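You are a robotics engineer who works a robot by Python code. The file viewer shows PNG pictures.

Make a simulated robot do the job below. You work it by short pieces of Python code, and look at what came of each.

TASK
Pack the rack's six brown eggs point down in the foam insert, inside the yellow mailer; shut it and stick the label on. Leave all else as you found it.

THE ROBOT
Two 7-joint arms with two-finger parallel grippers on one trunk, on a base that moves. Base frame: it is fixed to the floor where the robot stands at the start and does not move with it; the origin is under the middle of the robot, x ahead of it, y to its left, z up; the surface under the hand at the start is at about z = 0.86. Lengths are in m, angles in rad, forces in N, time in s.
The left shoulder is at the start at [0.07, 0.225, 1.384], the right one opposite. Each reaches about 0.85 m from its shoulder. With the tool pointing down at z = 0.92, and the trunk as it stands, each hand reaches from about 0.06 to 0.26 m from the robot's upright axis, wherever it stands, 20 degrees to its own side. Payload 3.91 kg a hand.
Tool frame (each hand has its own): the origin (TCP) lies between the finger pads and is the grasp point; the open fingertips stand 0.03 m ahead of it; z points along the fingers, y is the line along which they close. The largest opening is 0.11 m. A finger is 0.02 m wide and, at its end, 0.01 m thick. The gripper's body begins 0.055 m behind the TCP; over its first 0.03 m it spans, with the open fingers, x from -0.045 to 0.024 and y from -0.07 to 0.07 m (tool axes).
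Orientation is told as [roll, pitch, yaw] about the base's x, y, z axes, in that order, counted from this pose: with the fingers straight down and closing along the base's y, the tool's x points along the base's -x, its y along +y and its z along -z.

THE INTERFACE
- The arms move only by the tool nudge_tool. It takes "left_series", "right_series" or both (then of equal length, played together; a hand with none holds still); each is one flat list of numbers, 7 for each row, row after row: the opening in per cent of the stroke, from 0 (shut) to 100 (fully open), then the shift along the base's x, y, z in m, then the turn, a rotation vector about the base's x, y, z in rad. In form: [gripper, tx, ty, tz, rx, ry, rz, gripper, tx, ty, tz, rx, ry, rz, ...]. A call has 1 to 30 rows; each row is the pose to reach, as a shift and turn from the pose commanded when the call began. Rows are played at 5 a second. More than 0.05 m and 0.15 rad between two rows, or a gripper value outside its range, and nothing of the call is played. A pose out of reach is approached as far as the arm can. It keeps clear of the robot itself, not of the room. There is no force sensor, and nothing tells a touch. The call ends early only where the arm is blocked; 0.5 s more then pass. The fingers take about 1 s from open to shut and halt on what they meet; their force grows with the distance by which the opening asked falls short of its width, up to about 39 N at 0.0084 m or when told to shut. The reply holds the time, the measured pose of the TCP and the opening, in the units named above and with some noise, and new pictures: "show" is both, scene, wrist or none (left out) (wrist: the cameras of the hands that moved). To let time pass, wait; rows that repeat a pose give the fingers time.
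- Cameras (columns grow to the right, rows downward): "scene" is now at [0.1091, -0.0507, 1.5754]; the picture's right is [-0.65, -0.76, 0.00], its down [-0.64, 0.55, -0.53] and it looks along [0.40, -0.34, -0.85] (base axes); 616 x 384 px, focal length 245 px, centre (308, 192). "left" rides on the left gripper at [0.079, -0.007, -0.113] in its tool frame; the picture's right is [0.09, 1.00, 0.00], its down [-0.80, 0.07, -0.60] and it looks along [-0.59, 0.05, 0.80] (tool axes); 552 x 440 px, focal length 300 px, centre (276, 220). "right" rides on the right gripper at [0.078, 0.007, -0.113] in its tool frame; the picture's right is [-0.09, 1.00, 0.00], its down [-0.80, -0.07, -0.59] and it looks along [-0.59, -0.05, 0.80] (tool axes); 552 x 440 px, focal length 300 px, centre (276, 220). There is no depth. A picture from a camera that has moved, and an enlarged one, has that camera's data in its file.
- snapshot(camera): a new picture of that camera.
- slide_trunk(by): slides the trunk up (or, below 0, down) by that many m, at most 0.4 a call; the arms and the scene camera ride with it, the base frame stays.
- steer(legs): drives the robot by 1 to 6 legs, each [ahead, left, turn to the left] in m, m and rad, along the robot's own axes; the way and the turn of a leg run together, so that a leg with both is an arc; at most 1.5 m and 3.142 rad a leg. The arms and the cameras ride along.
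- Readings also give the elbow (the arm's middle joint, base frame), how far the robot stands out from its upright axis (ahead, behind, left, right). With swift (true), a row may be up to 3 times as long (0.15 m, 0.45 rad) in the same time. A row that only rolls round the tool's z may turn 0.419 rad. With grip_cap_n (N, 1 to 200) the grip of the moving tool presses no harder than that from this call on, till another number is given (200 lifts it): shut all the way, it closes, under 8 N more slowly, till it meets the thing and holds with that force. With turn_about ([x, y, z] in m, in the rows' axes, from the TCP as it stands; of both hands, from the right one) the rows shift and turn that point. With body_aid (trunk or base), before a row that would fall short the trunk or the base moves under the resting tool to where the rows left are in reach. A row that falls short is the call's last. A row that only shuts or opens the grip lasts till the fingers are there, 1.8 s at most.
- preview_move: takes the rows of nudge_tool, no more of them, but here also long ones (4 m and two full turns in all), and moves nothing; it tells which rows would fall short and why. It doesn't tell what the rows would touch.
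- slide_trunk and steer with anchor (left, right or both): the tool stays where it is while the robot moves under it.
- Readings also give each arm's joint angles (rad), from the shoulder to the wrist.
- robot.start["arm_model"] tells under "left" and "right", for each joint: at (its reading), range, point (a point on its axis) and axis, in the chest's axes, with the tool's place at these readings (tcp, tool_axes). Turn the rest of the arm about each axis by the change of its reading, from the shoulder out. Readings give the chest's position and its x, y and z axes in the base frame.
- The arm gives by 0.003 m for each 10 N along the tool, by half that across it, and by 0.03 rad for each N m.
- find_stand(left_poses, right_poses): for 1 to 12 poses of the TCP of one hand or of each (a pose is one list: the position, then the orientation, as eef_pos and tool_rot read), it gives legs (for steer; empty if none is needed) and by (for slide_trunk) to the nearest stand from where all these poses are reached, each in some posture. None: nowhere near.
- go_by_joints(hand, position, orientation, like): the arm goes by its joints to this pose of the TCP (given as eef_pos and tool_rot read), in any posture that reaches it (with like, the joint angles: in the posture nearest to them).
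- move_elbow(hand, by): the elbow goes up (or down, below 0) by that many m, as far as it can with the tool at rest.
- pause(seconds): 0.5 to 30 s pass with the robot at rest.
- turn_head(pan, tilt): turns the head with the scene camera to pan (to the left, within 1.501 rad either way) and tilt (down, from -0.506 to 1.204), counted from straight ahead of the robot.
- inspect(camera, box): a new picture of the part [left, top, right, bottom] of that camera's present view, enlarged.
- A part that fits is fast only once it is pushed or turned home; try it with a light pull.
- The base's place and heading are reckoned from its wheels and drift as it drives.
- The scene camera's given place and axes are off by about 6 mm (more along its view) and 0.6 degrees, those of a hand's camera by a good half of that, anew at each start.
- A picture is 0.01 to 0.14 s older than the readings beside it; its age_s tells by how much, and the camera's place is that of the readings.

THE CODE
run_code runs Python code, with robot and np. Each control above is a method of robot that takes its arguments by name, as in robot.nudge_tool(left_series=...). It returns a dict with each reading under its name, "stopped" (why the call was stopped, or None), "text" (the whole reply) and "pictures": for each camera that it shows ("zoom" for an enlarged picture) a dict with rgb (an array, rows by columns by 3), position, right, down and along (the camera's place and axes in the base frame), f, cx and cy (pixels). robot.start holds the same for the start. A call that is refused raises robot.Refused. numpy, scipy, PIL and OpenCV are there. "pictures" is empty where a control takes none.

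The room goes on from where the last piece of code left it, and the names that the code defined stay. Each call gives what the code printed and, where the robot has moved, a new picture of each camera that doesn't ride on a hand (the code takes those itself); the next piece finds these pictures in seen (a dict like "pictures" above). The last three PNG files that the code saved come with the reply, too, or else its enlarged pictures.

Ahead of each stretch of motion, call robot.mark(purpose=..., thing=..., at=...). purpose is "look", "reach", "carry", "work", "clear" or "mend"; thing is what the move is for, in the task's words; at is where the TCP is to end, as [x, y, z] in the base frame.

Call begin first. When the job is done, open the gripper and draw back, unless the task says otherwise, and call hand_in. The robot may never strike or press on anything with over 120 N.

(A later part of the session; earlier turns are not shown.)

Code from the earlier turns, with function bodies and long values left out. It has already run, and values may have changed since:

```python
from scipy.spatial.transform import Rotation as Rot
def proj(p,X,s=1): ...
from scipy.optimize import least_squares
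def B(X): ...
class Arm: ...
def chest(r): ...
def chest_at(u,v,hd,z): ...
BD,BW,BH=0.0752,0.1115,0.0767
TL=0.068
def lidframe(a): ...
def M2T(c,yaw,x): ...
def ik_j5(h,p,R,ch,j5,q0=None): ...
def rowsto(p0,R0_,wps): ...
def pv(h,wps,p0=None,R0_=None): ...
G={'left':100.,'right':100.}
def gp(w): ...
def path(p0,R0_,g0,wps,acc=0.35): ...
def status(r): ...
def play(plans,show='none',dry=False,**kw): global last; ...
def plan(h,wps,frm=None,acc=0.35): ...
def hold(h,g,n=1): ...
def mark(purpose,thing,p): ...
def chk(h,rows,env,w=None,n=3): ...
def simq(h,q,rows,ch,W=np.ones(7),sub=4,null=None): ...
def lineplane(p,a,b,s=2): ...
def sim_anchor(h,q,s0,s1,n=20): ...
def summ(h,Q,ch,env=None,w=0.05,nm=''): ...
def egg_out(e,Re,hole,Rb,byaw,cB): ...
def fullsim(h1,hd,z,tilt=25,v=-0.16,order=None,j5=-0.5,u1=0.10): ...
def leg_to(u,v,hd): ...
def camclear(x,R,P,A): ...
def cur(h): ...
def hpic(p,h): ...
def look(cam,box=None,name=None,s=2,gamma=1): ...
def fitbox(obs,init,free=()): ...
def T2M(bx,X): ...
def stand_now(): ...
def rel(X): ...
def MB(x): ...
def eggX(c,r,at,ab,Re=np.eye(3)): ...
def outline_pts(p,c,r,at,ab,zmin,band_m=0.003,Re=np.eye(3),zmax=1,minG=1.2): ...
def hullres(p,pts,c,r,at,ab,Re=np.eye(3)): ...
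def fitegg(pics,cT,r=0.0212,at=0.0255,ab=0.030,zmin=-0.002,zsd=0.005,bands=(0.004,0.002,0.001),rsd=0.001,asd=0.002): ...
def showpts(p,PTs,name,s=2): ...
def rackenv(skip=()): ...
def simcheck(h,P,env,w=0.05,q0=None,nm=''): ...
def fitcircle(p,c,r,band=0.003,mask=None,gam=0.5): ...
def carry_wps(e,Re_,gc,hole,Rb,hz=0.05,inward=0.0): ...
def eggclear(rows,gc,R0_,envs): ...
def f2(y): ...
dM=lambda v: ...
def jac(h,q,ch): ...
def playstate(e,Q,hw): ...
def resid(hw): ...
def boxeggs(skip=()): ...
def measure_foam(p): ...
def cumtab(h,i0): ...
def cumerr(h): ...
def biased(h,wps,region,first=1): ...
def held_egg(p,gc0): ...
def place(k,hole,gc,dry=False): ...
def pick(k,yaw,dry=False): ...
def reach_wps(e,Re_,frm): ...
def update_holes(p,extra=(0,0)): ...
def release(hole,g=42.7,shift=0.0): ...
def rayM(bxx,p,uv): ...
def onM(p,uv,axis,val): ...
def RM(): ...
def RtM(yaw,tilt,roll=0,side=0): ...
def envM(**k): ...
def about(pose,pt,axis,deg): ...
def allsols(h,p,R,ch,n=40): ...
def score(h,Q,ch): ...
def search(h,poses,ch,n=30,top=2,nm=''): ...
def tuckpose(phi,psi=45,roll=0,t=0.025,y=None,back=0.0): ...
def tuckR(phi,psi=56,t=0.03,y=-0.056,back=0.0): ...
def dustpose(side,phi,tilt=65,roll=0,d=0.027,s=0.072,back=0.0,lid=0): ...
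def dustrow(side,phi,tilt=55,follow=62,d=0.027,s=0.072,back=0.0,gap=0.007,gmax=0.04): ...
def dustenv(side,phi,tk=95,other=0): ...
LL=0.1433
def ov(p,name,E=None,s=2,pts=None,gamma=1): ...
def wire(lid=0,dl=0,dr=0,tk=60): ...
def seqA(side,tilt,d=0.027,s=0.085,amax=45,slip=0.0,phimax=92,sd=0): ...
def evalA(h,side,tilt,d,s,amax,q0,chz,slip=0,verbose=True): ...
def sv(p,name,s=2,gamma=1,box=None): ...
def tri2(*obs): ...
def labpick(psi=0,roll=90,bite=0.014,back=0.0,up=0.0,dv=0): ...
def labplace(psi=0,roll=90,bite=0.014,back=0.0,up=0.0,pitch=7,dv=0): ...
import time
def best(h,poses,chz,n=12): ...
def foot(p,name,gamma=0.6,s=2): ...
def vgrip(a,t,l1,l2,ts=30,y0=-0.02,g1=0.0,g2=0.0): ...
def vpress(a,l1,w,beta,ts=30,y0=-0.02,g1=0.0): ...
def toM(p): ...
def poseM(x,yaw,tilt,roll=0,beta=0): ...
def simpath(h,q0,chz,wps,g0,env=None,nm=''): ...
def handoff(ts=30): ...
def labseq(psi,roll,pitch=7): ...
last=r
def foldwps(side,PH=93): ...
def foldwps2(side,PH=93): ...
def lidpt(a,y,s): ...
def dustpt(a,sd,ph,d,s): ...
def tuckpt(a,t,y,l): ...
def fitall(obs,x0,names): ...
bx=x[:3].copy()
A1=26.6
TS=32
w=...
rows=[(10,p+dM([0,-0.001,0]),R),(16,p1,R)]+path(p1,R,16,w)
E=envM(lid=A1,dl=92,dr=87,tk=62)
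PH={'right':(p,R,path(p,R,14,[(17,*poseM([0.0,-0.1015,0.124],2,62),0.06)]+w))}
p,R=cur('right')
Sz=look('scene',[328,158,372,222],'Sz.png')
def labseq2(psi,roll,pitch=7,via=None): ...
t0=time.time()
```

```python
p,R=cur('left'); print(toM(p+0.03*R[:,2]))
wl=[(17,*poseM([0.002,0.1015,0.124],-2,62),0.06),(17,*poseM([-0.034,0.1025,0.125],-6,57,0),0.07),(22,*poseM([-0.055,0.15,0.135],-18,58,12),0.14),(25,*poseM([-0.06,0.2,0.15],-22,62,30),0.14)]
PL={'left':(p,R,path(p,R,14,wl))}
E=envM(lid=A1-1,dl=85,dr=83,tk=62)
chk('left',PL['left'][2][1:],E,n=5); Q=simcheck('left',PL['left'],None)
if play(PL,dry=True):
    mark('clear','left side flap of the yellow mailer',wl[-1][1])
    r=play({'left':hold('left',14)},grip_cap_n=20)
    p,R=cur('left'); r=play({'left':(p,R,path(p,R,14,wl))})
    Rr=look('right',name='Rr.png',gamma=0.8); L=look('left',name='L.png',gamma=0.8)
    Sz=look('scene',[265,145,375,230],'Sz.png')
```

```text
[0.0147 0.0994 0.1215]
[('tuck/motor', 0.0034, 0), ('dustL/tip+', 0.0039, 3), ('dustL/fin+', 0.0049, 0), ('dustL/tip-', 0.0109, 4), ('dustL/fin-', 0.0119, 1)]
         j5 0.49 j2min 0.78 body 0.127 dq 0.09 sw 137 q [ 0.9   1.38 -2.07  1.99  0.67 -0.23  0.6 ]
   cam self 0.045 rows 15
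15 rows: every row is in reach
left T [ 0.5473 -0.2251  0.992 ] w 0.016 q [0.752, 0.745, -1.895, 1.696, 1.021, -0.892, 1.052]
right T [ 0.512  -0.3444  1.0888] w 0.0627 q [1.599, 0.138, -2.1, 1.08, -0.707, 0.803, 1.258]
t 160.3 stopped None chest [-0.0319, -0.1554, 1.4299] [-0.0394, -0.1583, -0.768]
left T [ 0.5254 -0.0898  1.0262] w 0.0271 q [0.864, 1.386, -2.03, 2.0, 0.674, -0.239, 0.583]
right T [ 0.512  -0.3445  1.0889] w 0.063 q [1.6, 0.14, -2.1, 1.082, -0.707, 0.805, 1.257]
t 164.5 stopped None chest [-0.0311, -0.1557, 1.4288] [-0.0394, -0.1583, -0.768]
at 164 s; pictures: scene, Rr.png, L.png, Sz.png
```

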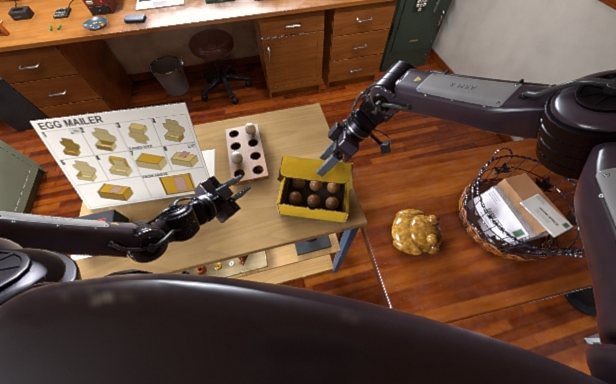

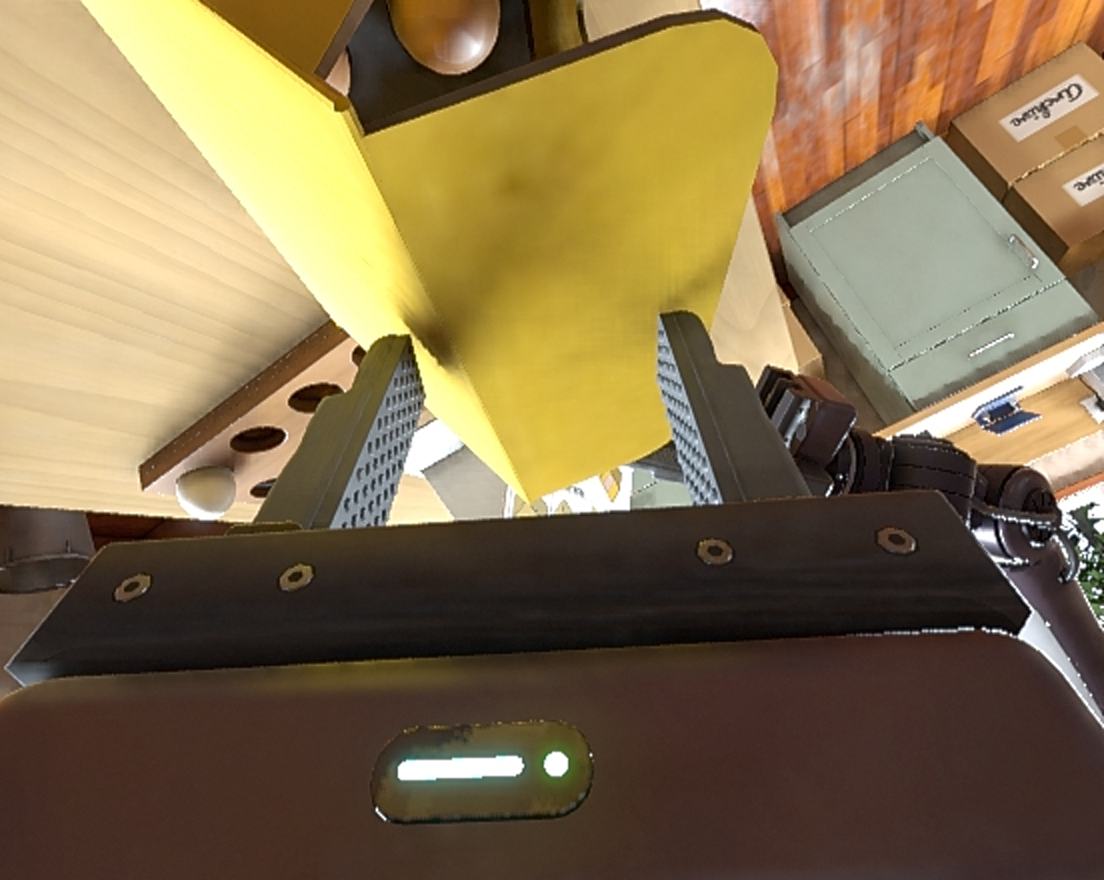

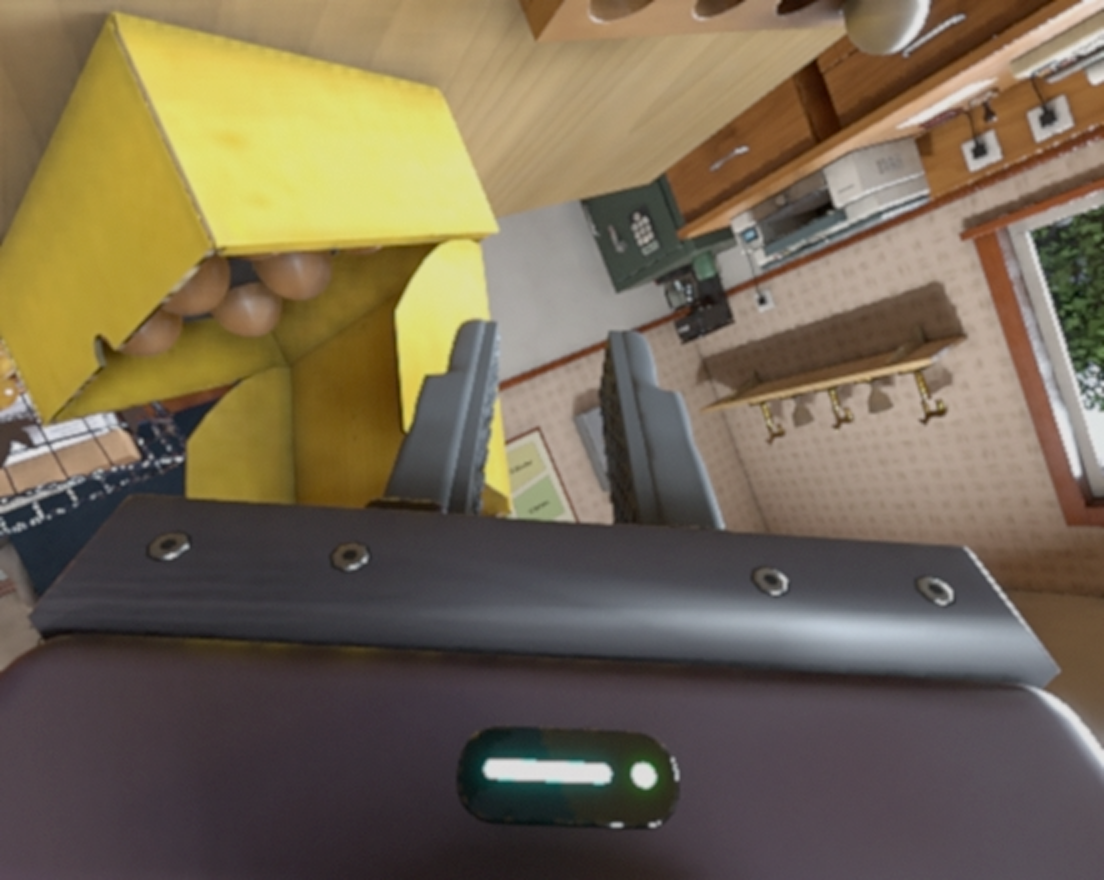

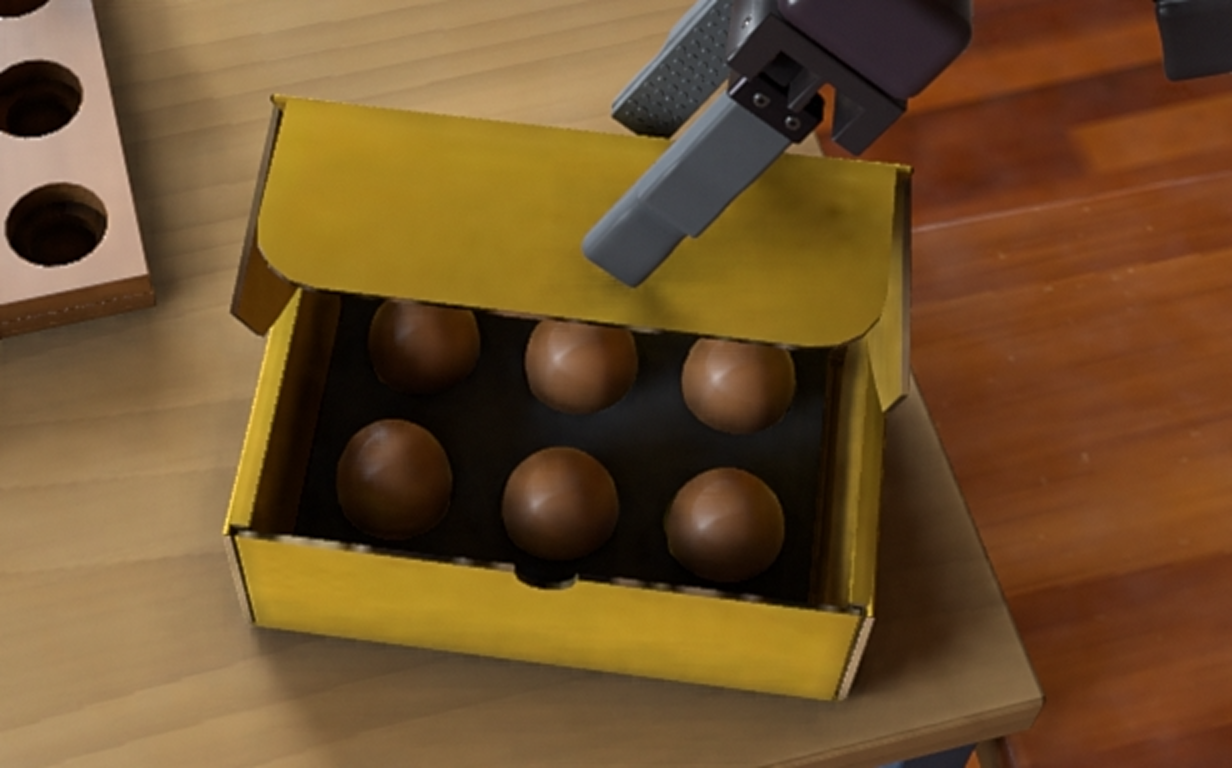

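```python
Lz=look('left',[185,95,277,168],'Lz.png')
Lz2=look('left',[85,150,177,223],'Lz2.png',gamma=0.7)
obs=[(Sz,(273,98),lambda x:lidpt(x[3],.1,LL)),(Sz,(912,168),lambda x:lidpt(x[3],-.1,LL)),(Sz,(225,532),(-BD,BW,0.078)),(Sz,(875,617),(-BD,-BW,0.078)),(Sz,(252,622),(-BD,BW,0)),(Sz,(846,699),(-BD,-BW,0)),
     (Sz,(570,320),lambda x:tuckpt(x[3],x[4],0,TL)),(Sz,(232,312),lambda x:dustpt(x[3],1,x[5],.066,.111)),(Sz,(907,396),lambda x:dustpt(x[3],-1,x[6],.066,.111)),
     (L,(498,232),(BD,BW,0.078)),(L,(216,249),(-BD,BW,0.078)),(L,(113,13),(-BD,BW,0)),(L,(440,90),(BD,BW,0)),
     (Rr,(341,104),lambda x:lidpt(x[3],-.1,LL)),(Rr,(530,500),lambda x:lidpt(x[3],.1,LL))]
x=fitall(obs,np.r_[bx,25,60,80,80],['a','t','dl','dr']); print(bx)
```

```text
[  0.5195  -0.3167 -22.3978] {'a': np.float64(25.2), 't': np.float64(67.4), 'dl': np.float64(80.9), 'dr': np.float64(81.7)} res [ 0.3 -0.4  0.   0.1  0.8 -0.7 -0.6 -1.9 -0.5  0.9 -0.9  0.8 -3.  -0.1  0.1 -0.3 -0.  -1.4  0.7  1.1  1.9  0.2 -2.4 -2.2 -0.5 -1.5 -1.1 -2.5  0.4
  0.9  0.   0.1  0.   0. ]
[  0.5202  -0.3175 -23.1548]
at 164 s; pictures: Lz.png, Lz2.png
```

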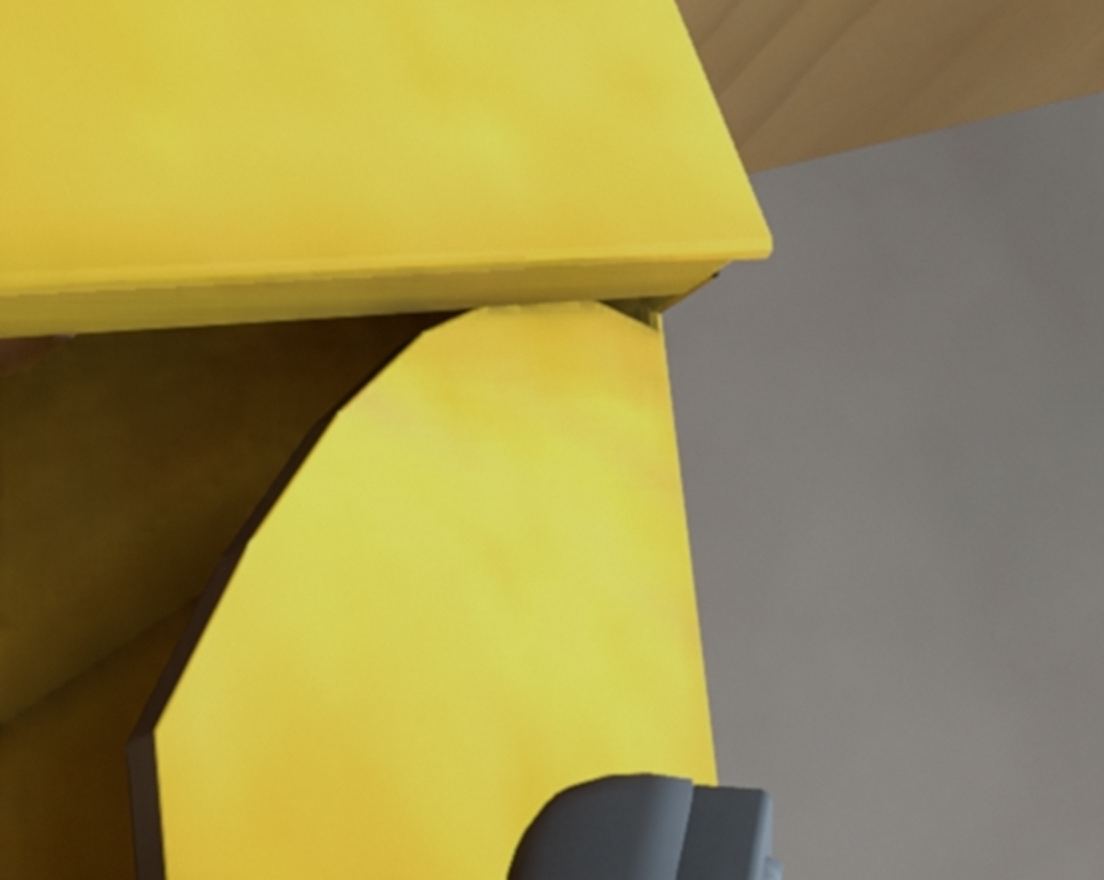

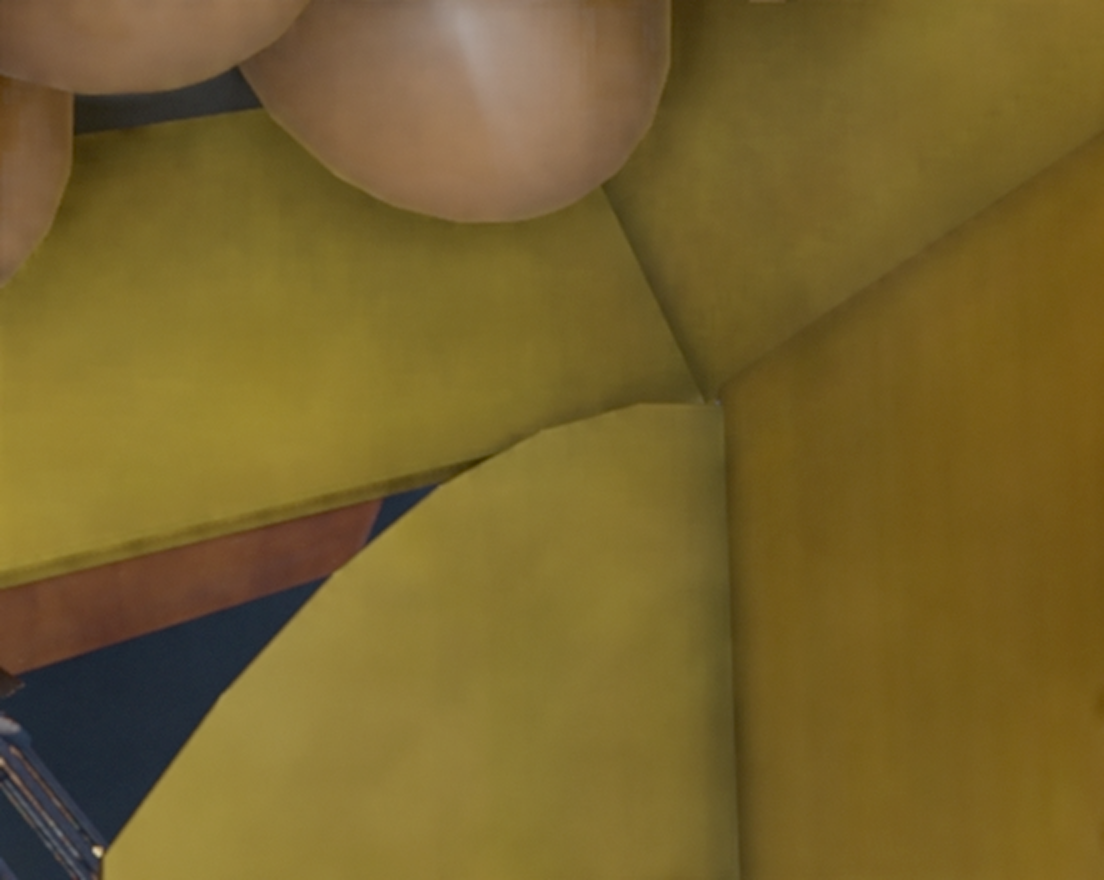

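```python
bx=x[:3].copy()
a_=onM(Rr,(362,127),1,-0.0955); b_=onM(Rr,(660,20),1,-0.0955); d=b_-a_; print('tuck dir',np.degrees(np.arctan2(-d[0],d[2]))-25.2,a_)
p,R=cur('right')
for sy in (1,-1): print(toM(p+R@np.array([0.009,sy*0.0315,0.03])))
print(lidpt(25.2,0,LL-0.019))
w1=[(*vgrip(31,62,.02,.048,TS),0.05),(*vgrip(38,64,.023,.046,TS),0.05)]
P={'right':plan('right',w1)}; print([round(r[0],1) for r in P['right'][2]])
if play(P,dry=True):
    mark('work','lid of the yellow mailer',w1[-1][1])
    r=play(P)
    Rr=look('right',name='Rr.png',gamma=0.8); L=look('left',name='L.png',gamma=0.8)
    Sz=look('scene',[265,145,375,230]); ov(Sz,'Sz.png',wire(38,87,87,64))
```

```text
tuck dir 64.15387107075058 [ 0.0124 -0.0955  0.2083]
[-0.0358 -0.0196  0.2102]
[ 0.0238 -0.0206  0.1898]
[0.0217 0.     0.1905]
[56.7, 55.8, 55.6, 55.5, 55.4, 55.4]
6 rows: every row is in reach
left T [ 0.5256 -0.0901  1.0263] w 0.0271 q [0.866, 1.388, -2.028, 2.0, 0.67, -0.239, 0.585]
right T [ 0.4895 -0.3345  1.0748] w 0.0624 q [1.616, 0.269, -2.093, 1.37, -0.588, 0.489, 1.251]
t 166.3 stopped None chest [-0.0331, -0.1548, 1.4281] [-0.0394, -0.1583, -0.768]
at 166 s; pictures: scene, Rr.png, L.png, Sz.png
```

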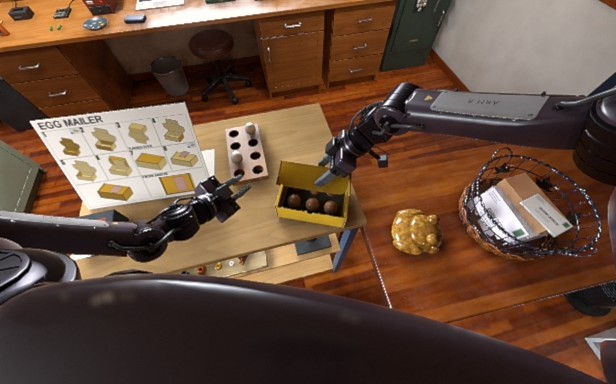

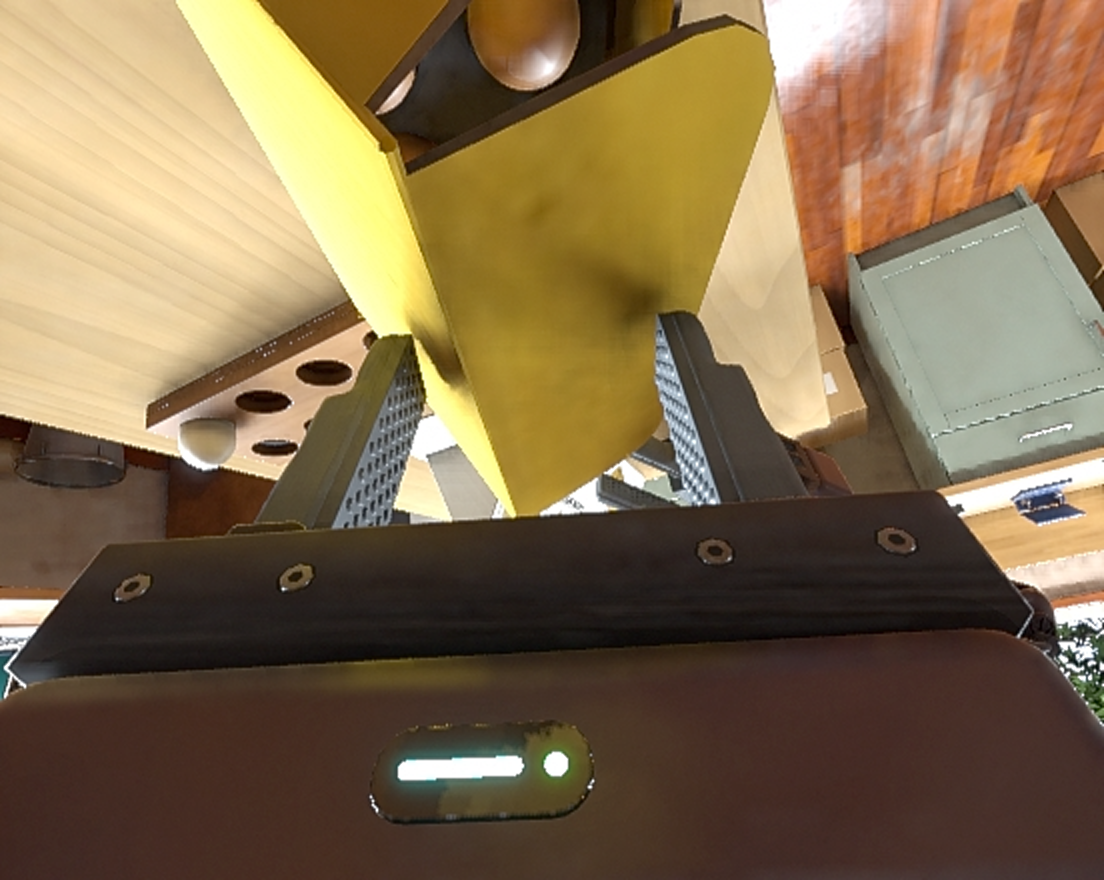

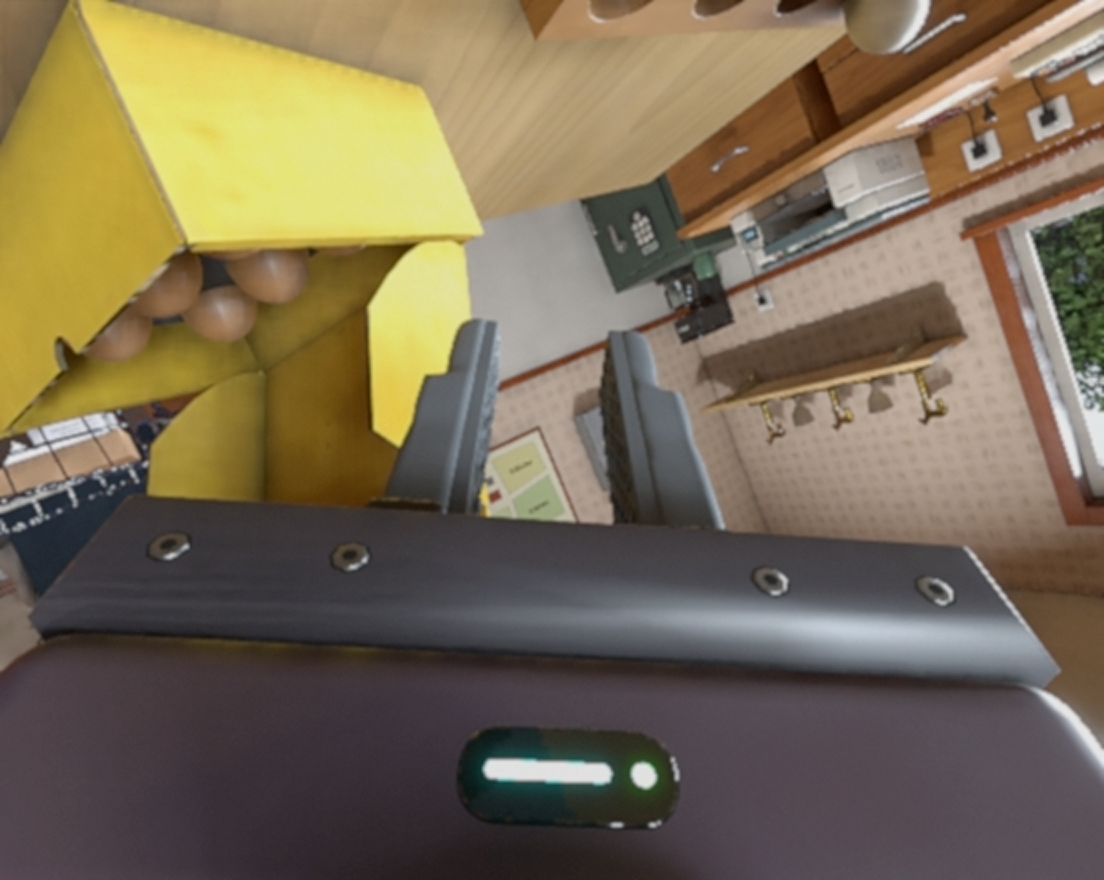

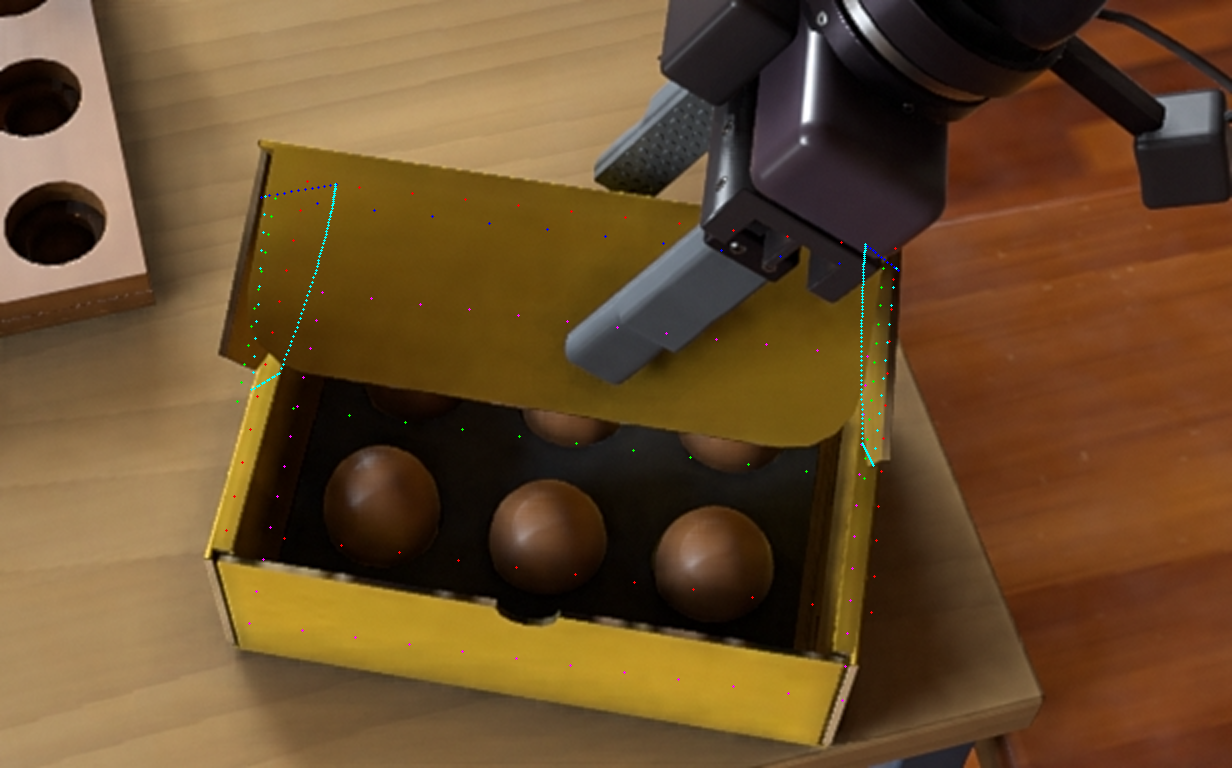

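```python
Lz=look('left',[175,95,267,168],'Lz.png')
Lz2=look('left',[70,150,162,223],'Lz2.png',gamma=0.7)
obs=[(Sz,(260,142),lambda x:lidpt(x[3],.1,LL)),(Sz,(205,555),(-BD,BW,0.078)),(Sz,(858,664),(-BD,-BW,0.078)),(Sz,(234,645),(-BD,BW,0)),(Sz,(831,744),(-BD,-BW,0)),
     (Sz,(221,352),lambda x:dustpt(x[3],1,x[5],.066,.111)),(Sz,(888,461),lambda x:dustpt(x[3],-1,x[6],.066,.111)),
     (L,(482,235),(BD,BW,0.078)),(L,(187,248),(-BD,BW,0.078)),(L,(419,85),(BD,BW,0)),
     (Rr,(390,146),lambda x:lidpt(x[3],-.1,LL)),(Rr,(690,30),lambda x:tuckpt(x[3],x[4],-0.0955,0.054))]
x=fitall(obs,np.r_[bx,27,70,80,80],['a','t','dl','dr']); print(bx)
print('corners T',[np.round(M2T(x[:2],x[2],np.array(c))[:2],3) for c in ((-BD,BW,0),(-BD,-BW,0),(BD,-BW,0),(BD,BW,0))])
```

```text
[  0.5058  -0.3083 -24.5861] {'a': np.float64(27.0), 't': np.float64(88.5), 'dl': np.float64(83.6), 'dr': np.float64(81.7)} res [-1.3 -1.  -0.4  0.5 -2.1 -0.7 -1.7  1.6 -2.5  1.7 -0.   0.   0.  -2.4  1.5 -0.2  0.9 -3.   1.9 -0.9 -3.7  4.1  5.6 -7.1 -0.   0.2  0.   0. ]
[  0.5195  -0.3167 -22.3978]
corners T [array([ 0.484, -0.176]), array([ 0.391, -0.378]), array([ 0.528, -0.441]), array([ 0.621, -0.238])]
at 166 s; pictures: Lz.png, Lz2.png
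```

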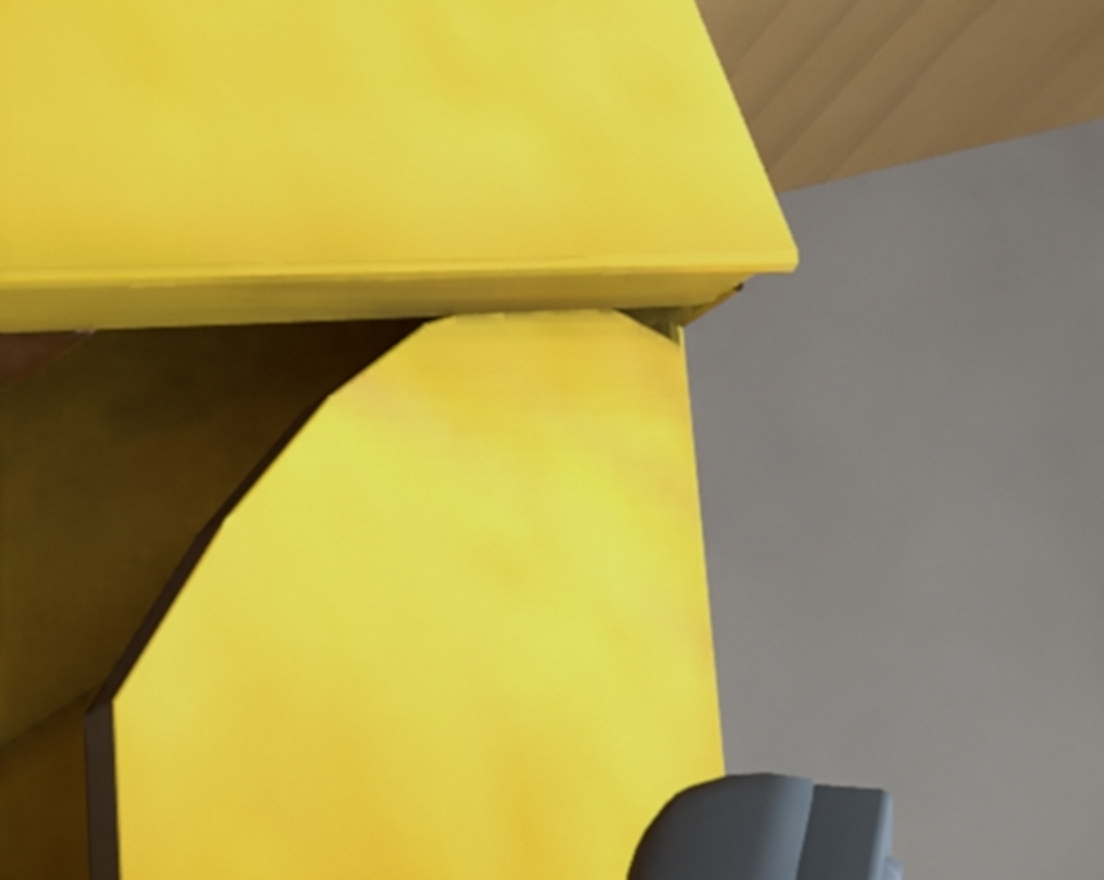

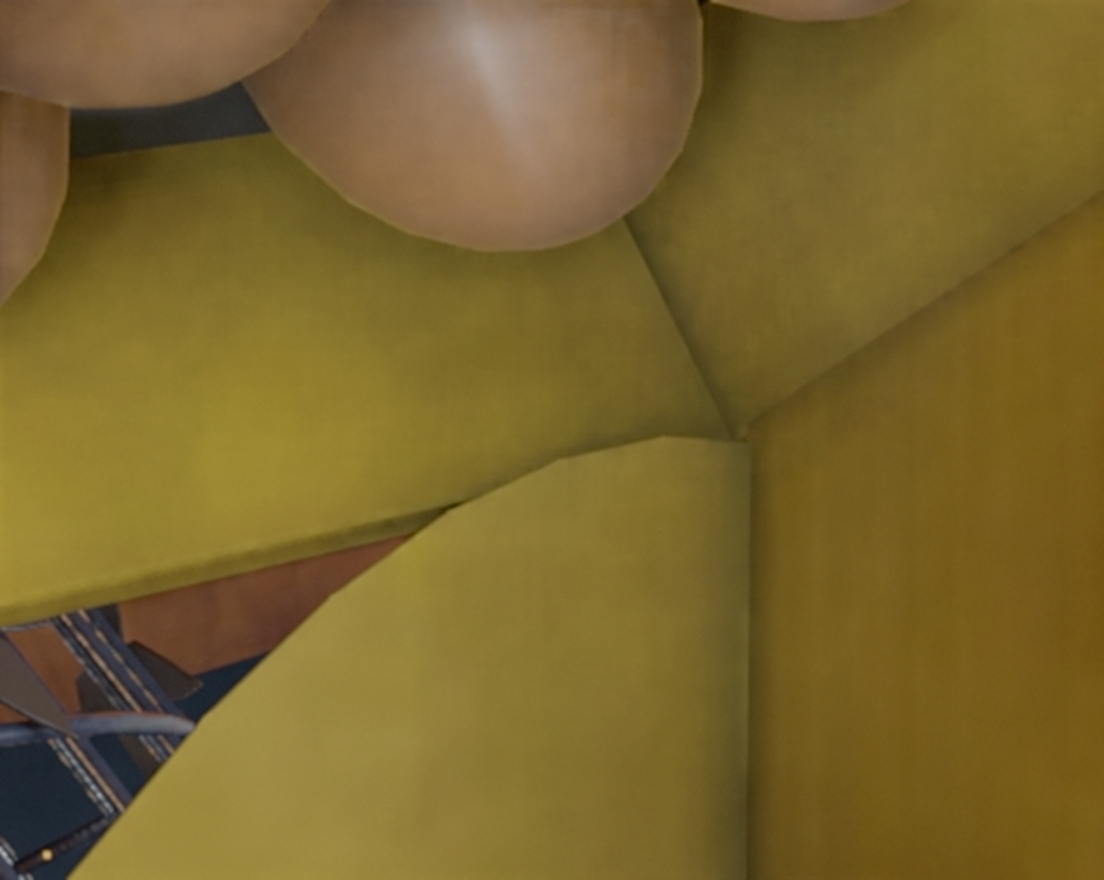

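```python
def fitall(obs,x0,names,verbose=True):
    def X3(X,x): return B(M2T(x[:2],x[2],np.array(X(x) if callable(X) else X)))
    def f(x): return np.concatenate([(proj(p,X3(X,x),2)-uv)*np.linalg.norm(X3(X,x0)-p['position'])/p['f']/2*1000 for p,uv,X in obs]+[(x[3:]-x0[3:])*0.01])
    s=least_squares(f,x0,x_scale=[.001,.001,.3]+[.5]*(len(x0)-3)); print(s.x[:3],{k:round(float(v),1) for k,v in zip(names,s.x[3:])},'res',np.round(s.fun[:2*len(obs)],1)); return s.x
x=fitall(obs[:-1],np.r_[x[:3],27,70,80,80],['a','t','dl','dr']); bx=x[:3].copy(); aN=x[3]
a_=onM(Rr,(408,170),1,-0.0955); b_=onM(Rr,(690,30),1,-0.0955); d=b_-a_; tN=np.degrees(np.arctan2(-d[0],d[2]))-aN; print('tuck',tN,a_,lidpt(aN,0,LL))
p,R=cur('right'); o,e,n=lidframe(aN); C=o+LL*e
for sy in (1,-1):
    P_=toM(p+R@np.array([0.009,sy*0.031,0.03])); q=P_-C; print(P_,'along e',round(q@e,4),'along n',round(q@n,4),'ang',round(np.degrees(np.arctan2(q@n,q@e)),1),'dist',round(np.hypot(q@e,q@n),4))
ch=chest(last); print('chest',toM(ch[0]))
def stopR(yaw,tilt):
    R=RtM(yaw,tilt); zt=R[:,2]; yt=np.cross(zt,dM([1,0,0])); yt/=np.linalg.norm(yt); yt*=np.sign(yt@R[:,1]); return np.c_[np.cross(yt,zt),yt,zt]
def stoppose(yaw,tilt,y,z,gap,w=0.05):
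    R=stopR(yaw,tilt); ex=dM([1,0,0]); xo=0.009*np.sign(R[:,0]@ex)
    return MB([-BD-gap,y,z])-R@np.array([xo,0,0.03]),R
E=envM(lid=aN,dl=83,dr=82,tk=tN)
for yaw,tilt in ((0,45),(-15,48),(-25,50),(-15,58),(-25,60)):
    w=[(35,*poseM([-0.115,0.12,0.105],(yaw-22)/2,(tilt+62)/2,10),0.18),(45,*stoppose(yaw,tilt,0.005,0.058,0.03),0.15),(45,*stoppose(yaw,tilt,-0.005,0.05,0.003),0.05)]
    P=plan('left',w); print(yaw,tilt); Q=simcheck('left',P,None); chk('left',P[2],E,n=4)
    g,p_,R_=w[-1][:3]; print('    tips',[toM(p_+R_@np.array([0,s*0.03,0.03])) for s in (1,-1)])
```

```text
[  0.5055  -0.31   -24.6607] {'a': 27.6, 't': 70.0, 'dl': 81.9, 'dr': 82.8} res [ 0.3  0.5  1.2  0.2 -0.4 -0.7 -0.1  1.4 -1.1  1.7 -0.2  0.6  0.  -0.9  0.4  0.6  0.5 -1.   1.   0.5 -0.7 -0.9]
tuck 84.89784961732371 [ 0.0065 -0.0955  0.2055] [0.0081 0.     0.2049]
[-0.0393 -0.0219  0.1886] along e 0.0075 along n 0.0496 ang 81.4 dist 0.0502
[ 0.0221 -0.0193  0.1806] along e -0.0281 along n -0.0011 ang -177.8 dist 0.0281
chest [-0.5087 -0.0657  0.5678]
0 45
         j5 0.38 j2min 0.57 body 0.006 dq 0.12 sw 65 q [ 0.51  0.57 -1.76  1.73  0.87 -1.08  0.96]
   cam self 0.027 rows 14
[('walls/tip-', 0.0033, 13), ('walls/tip+', 0.0033, 13), ('walls/fin+', 0.02, 13), ('walls/fin-', 0.02, 13)]
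    tips [array([-0.0846,  0.025 ,  0.0436]), array([-0.0846, -0.035 ,  0.0436])]
-15 48
         j4 0.45 j2min 0.70 body 0.039 dq 0.09 sw 80 q [ 0.57  0.7  -1.81  1.79  0.69 -0.84  1.37]
   cam self 0.054 rows 15
[('walls/tip-', 0.0023, 14), ('walls/tip+', 0.0024, 14), ('walls/fin+', 0.0203, 14), ('walls/fin-', 0.0203, 14)]
    tips [array([-0.0845,  0.022 ,  0.0355]), array([-0.0845, -0.0356,  0.0521])]
-25 50
         j4 0.46 j2min 0.78 body 0.065 dq 0.09 sw 91 q [ 0.61  0.78 -1.84  1.8   0.58 -0.66  1.61]
   cam self 0.065 rows 17
[('walls/tip+', 0.0025, 16), ('walls/tip-', 0.0025, 16), ('walls/fin+', 0.0196, 16), ('walls/fin-', 0.0198, 16)]
    tips [array([-0.0847,  0.019 ,  0.0309]), array([-0.0847, -0.0346,  0.0579])]
-15 58
         j5 0.37 j2min 0.63 body 0.016 dq 0.10 sw 75 q [ 0.48  0.63 -1.85  1.67  0.97 -0.66  1.3 ]
   cam self 0.061 rows 16
[('walls/tip+', 0.0025, 15), ('walls/tip-', 0.0028, 15), ('walls/fin+', 0.0232, 15), ('walls/fin-', 0.0232, 15)]
    tips [array([-0.0834,  0.0199,  0.0317]), array([-0.0834, -0.0355,  0.0547])]
-25 60
         j3 0.48 j2min 0.72 body 0.052 dq 0.09 sw 89 q [ 0.52  0.72 -1.86  1.69  0.84 -0.48  1.61]
   cam self 0.069 rows 18
[('walls/tip+', 0.0025, 17), ('walls/tip-', 0.0026, 17), ('table/tip+', 0.0174, 17), ('walls/fin+', 0.0222, 17)]
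    tips [array([-0.0838,  0.015 ,  0.0266]), array([-0.0838, -0.0334,  0.062 ])]
at 166 s; pictures: none, as the robot has not moved
```

```python
SY,STI=-20,50
w=[(33,*poseM([-0.115,0.12,0.108],-21,56,10),0.18),(38,*stoppose(SY,STI,0.005,0.064,0.028,0.042),0.15),(38,*stoppose(SY,STI,-0.006,0.057,0.002,0.042),0.05)]
P={'left':plan('left',w)}; Q=simcheck('left',P['left'],None); chk('left',P['left'][2],E,n=4)
if play(P,dry=True):
    mark('mend','yellow mailer, held against sliding',w[-1][1])
    r=play(P)
    L=look('left',name='L.png',gamma=0.9)
    Sz=look('scene',[265,150,375,235]); ov(Sz,'Sz.png',wire(aN,83,83,tN))
    p,R=cur('left'); print([toM(p+R@np.array([xo,s*0.026,0.03])) for s in (1,-1) for xo in (-0.009,)])
```

```text
j4 0.45 j2min 0.74 body 0.053 dq 0.09 sw 85 q [ 0.59  0.74 -1.83  1.81  0.66 -0.75  1.48]
   cam self 0.06 rows 16
[('walls/tip+', 0.0016, 15), ('walls/tip-', 0.0021, 15), ('walls/fin+', 0.0194, 15), ('walls/fin-', 0.0203, 15)]
16 rows: every row is in reach
left T [ 0.409  -0.2686  0.9304] w 0.0412 q [0.611, 0.731, -1.857, 1.801, 0.667, -0.759, 1.494]
right T [ 0.489  -0.3343  1.0745] w 0.0624 q [1.613, 0.271, -2.091, 1.372, -0.585, 0.487, 1.251]
t 169.9 stopped None chest [-0.0325, -0.1567, 1.4285] [-0.0394, -0.1583, -0.768]
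[array([-0.0771,  0.016 ,  0.0471]), array([-0.0771, -0.0322,  0.0666])]
at 170 s; pictures: scene, L.png, Sz.png
```

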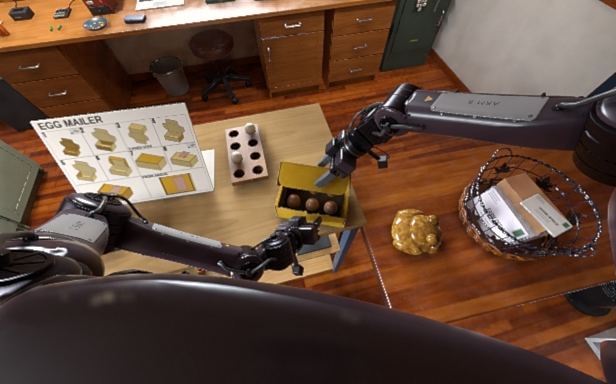

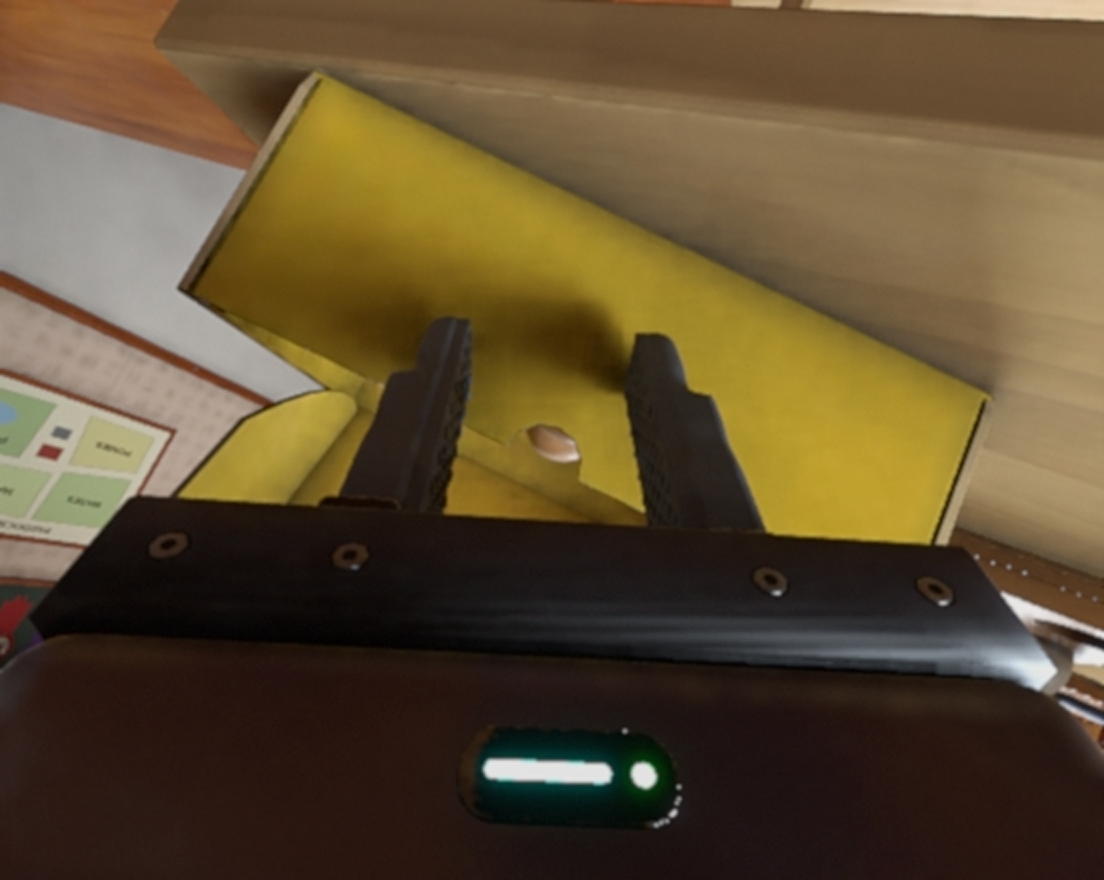

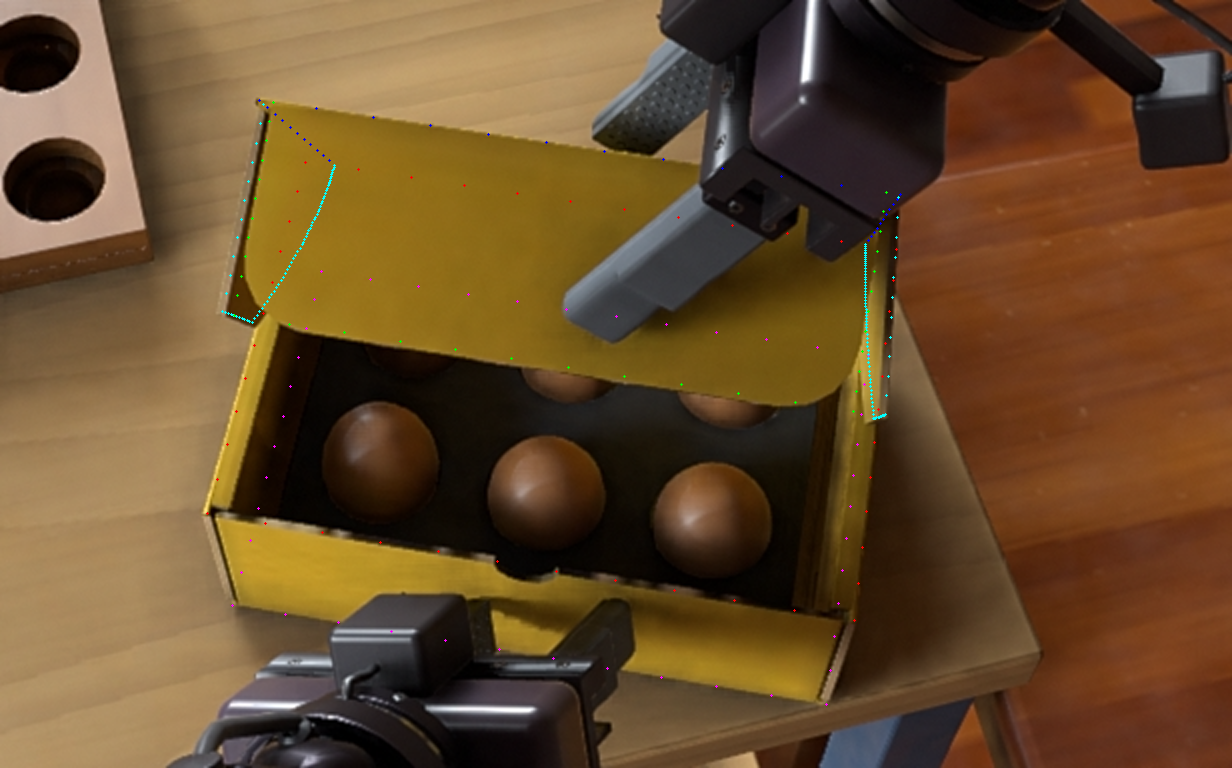

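```python
def lerp_rows(p0,R0,g0,p1,R1,g1,n):
    rv=Rot.from_matrix(R1@R0.T).as_rotvec(); s=np.linspace(0,1,n+1)[1:]; s=0.5*s+0.5*(3*s**2-2*s**3)
    return [(g0+(g1-g0)*k,p0+(p1-p0)*k,Rot.from_rotvec(rv*k).as_matrix()@R0) for k in s]
bx_old=bx.copy(); sh=0.018
pl,Rl_=cur('left'); pl1=pl+dM([sh+0.002,0,0])
bx=np.r_[bx[:2]+sh*np.array([np.cos(np.radians(bx[2])),np.sin(np.radians(bx[2]))]),bx[2]]
g,p1,R1=vgrip(37,84,.030,.047,TS); pr,Rr_=cur('right'); print(g,G['right'],np.round(toM(p1)-toM(pr),4),np.degrees(Rot.from_matrix(R1@Rr_.T).magnitude()))
P={'left':(pl,Rl_,lerp_rows(pl,Rl_,38,pl1,Rl_,38,7)),'right':(pr,Rr_,lerp_rows(pr,Rr_,G['right'],p1,R1,g,7))}
if play(P,dry=True):
    mark('work','lid of the yellow mailer',p1)
    r=play(P)
    Rr=look('right',name='Rr.png',gamma=0.8); L=look('left',name='L.png',gamma=0.9)
    Sz=look('scene',[265,150,375,235]); ov(Sz,'Sz.png',wire(37,87,87,84))
```

```text
54.410960067378454 55.42262471803778 [ 0.0003  0.0007 -0.0148] 7.748432311497505
7 rows: every row is in reach
left T [ 0.4247 -0.2741  0.9336] w 0.0412 q [0.627, 0.74, -1.813, 1.784, 0.581, -0.745, 1.541]
right T [ 0.4843 -0.332   1.0566] w 0.0603 q [1.588, 0.304, -2.1, 1.461, -0.534, 0.295, 1.241]
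t 171.6 stopped None chest [-0.0332, -0.1564, 1.429] [-0.0394, -0.1583, -0.768]
at 172 s; pictures: scene, Rr.png, L.png, Sz.png
```

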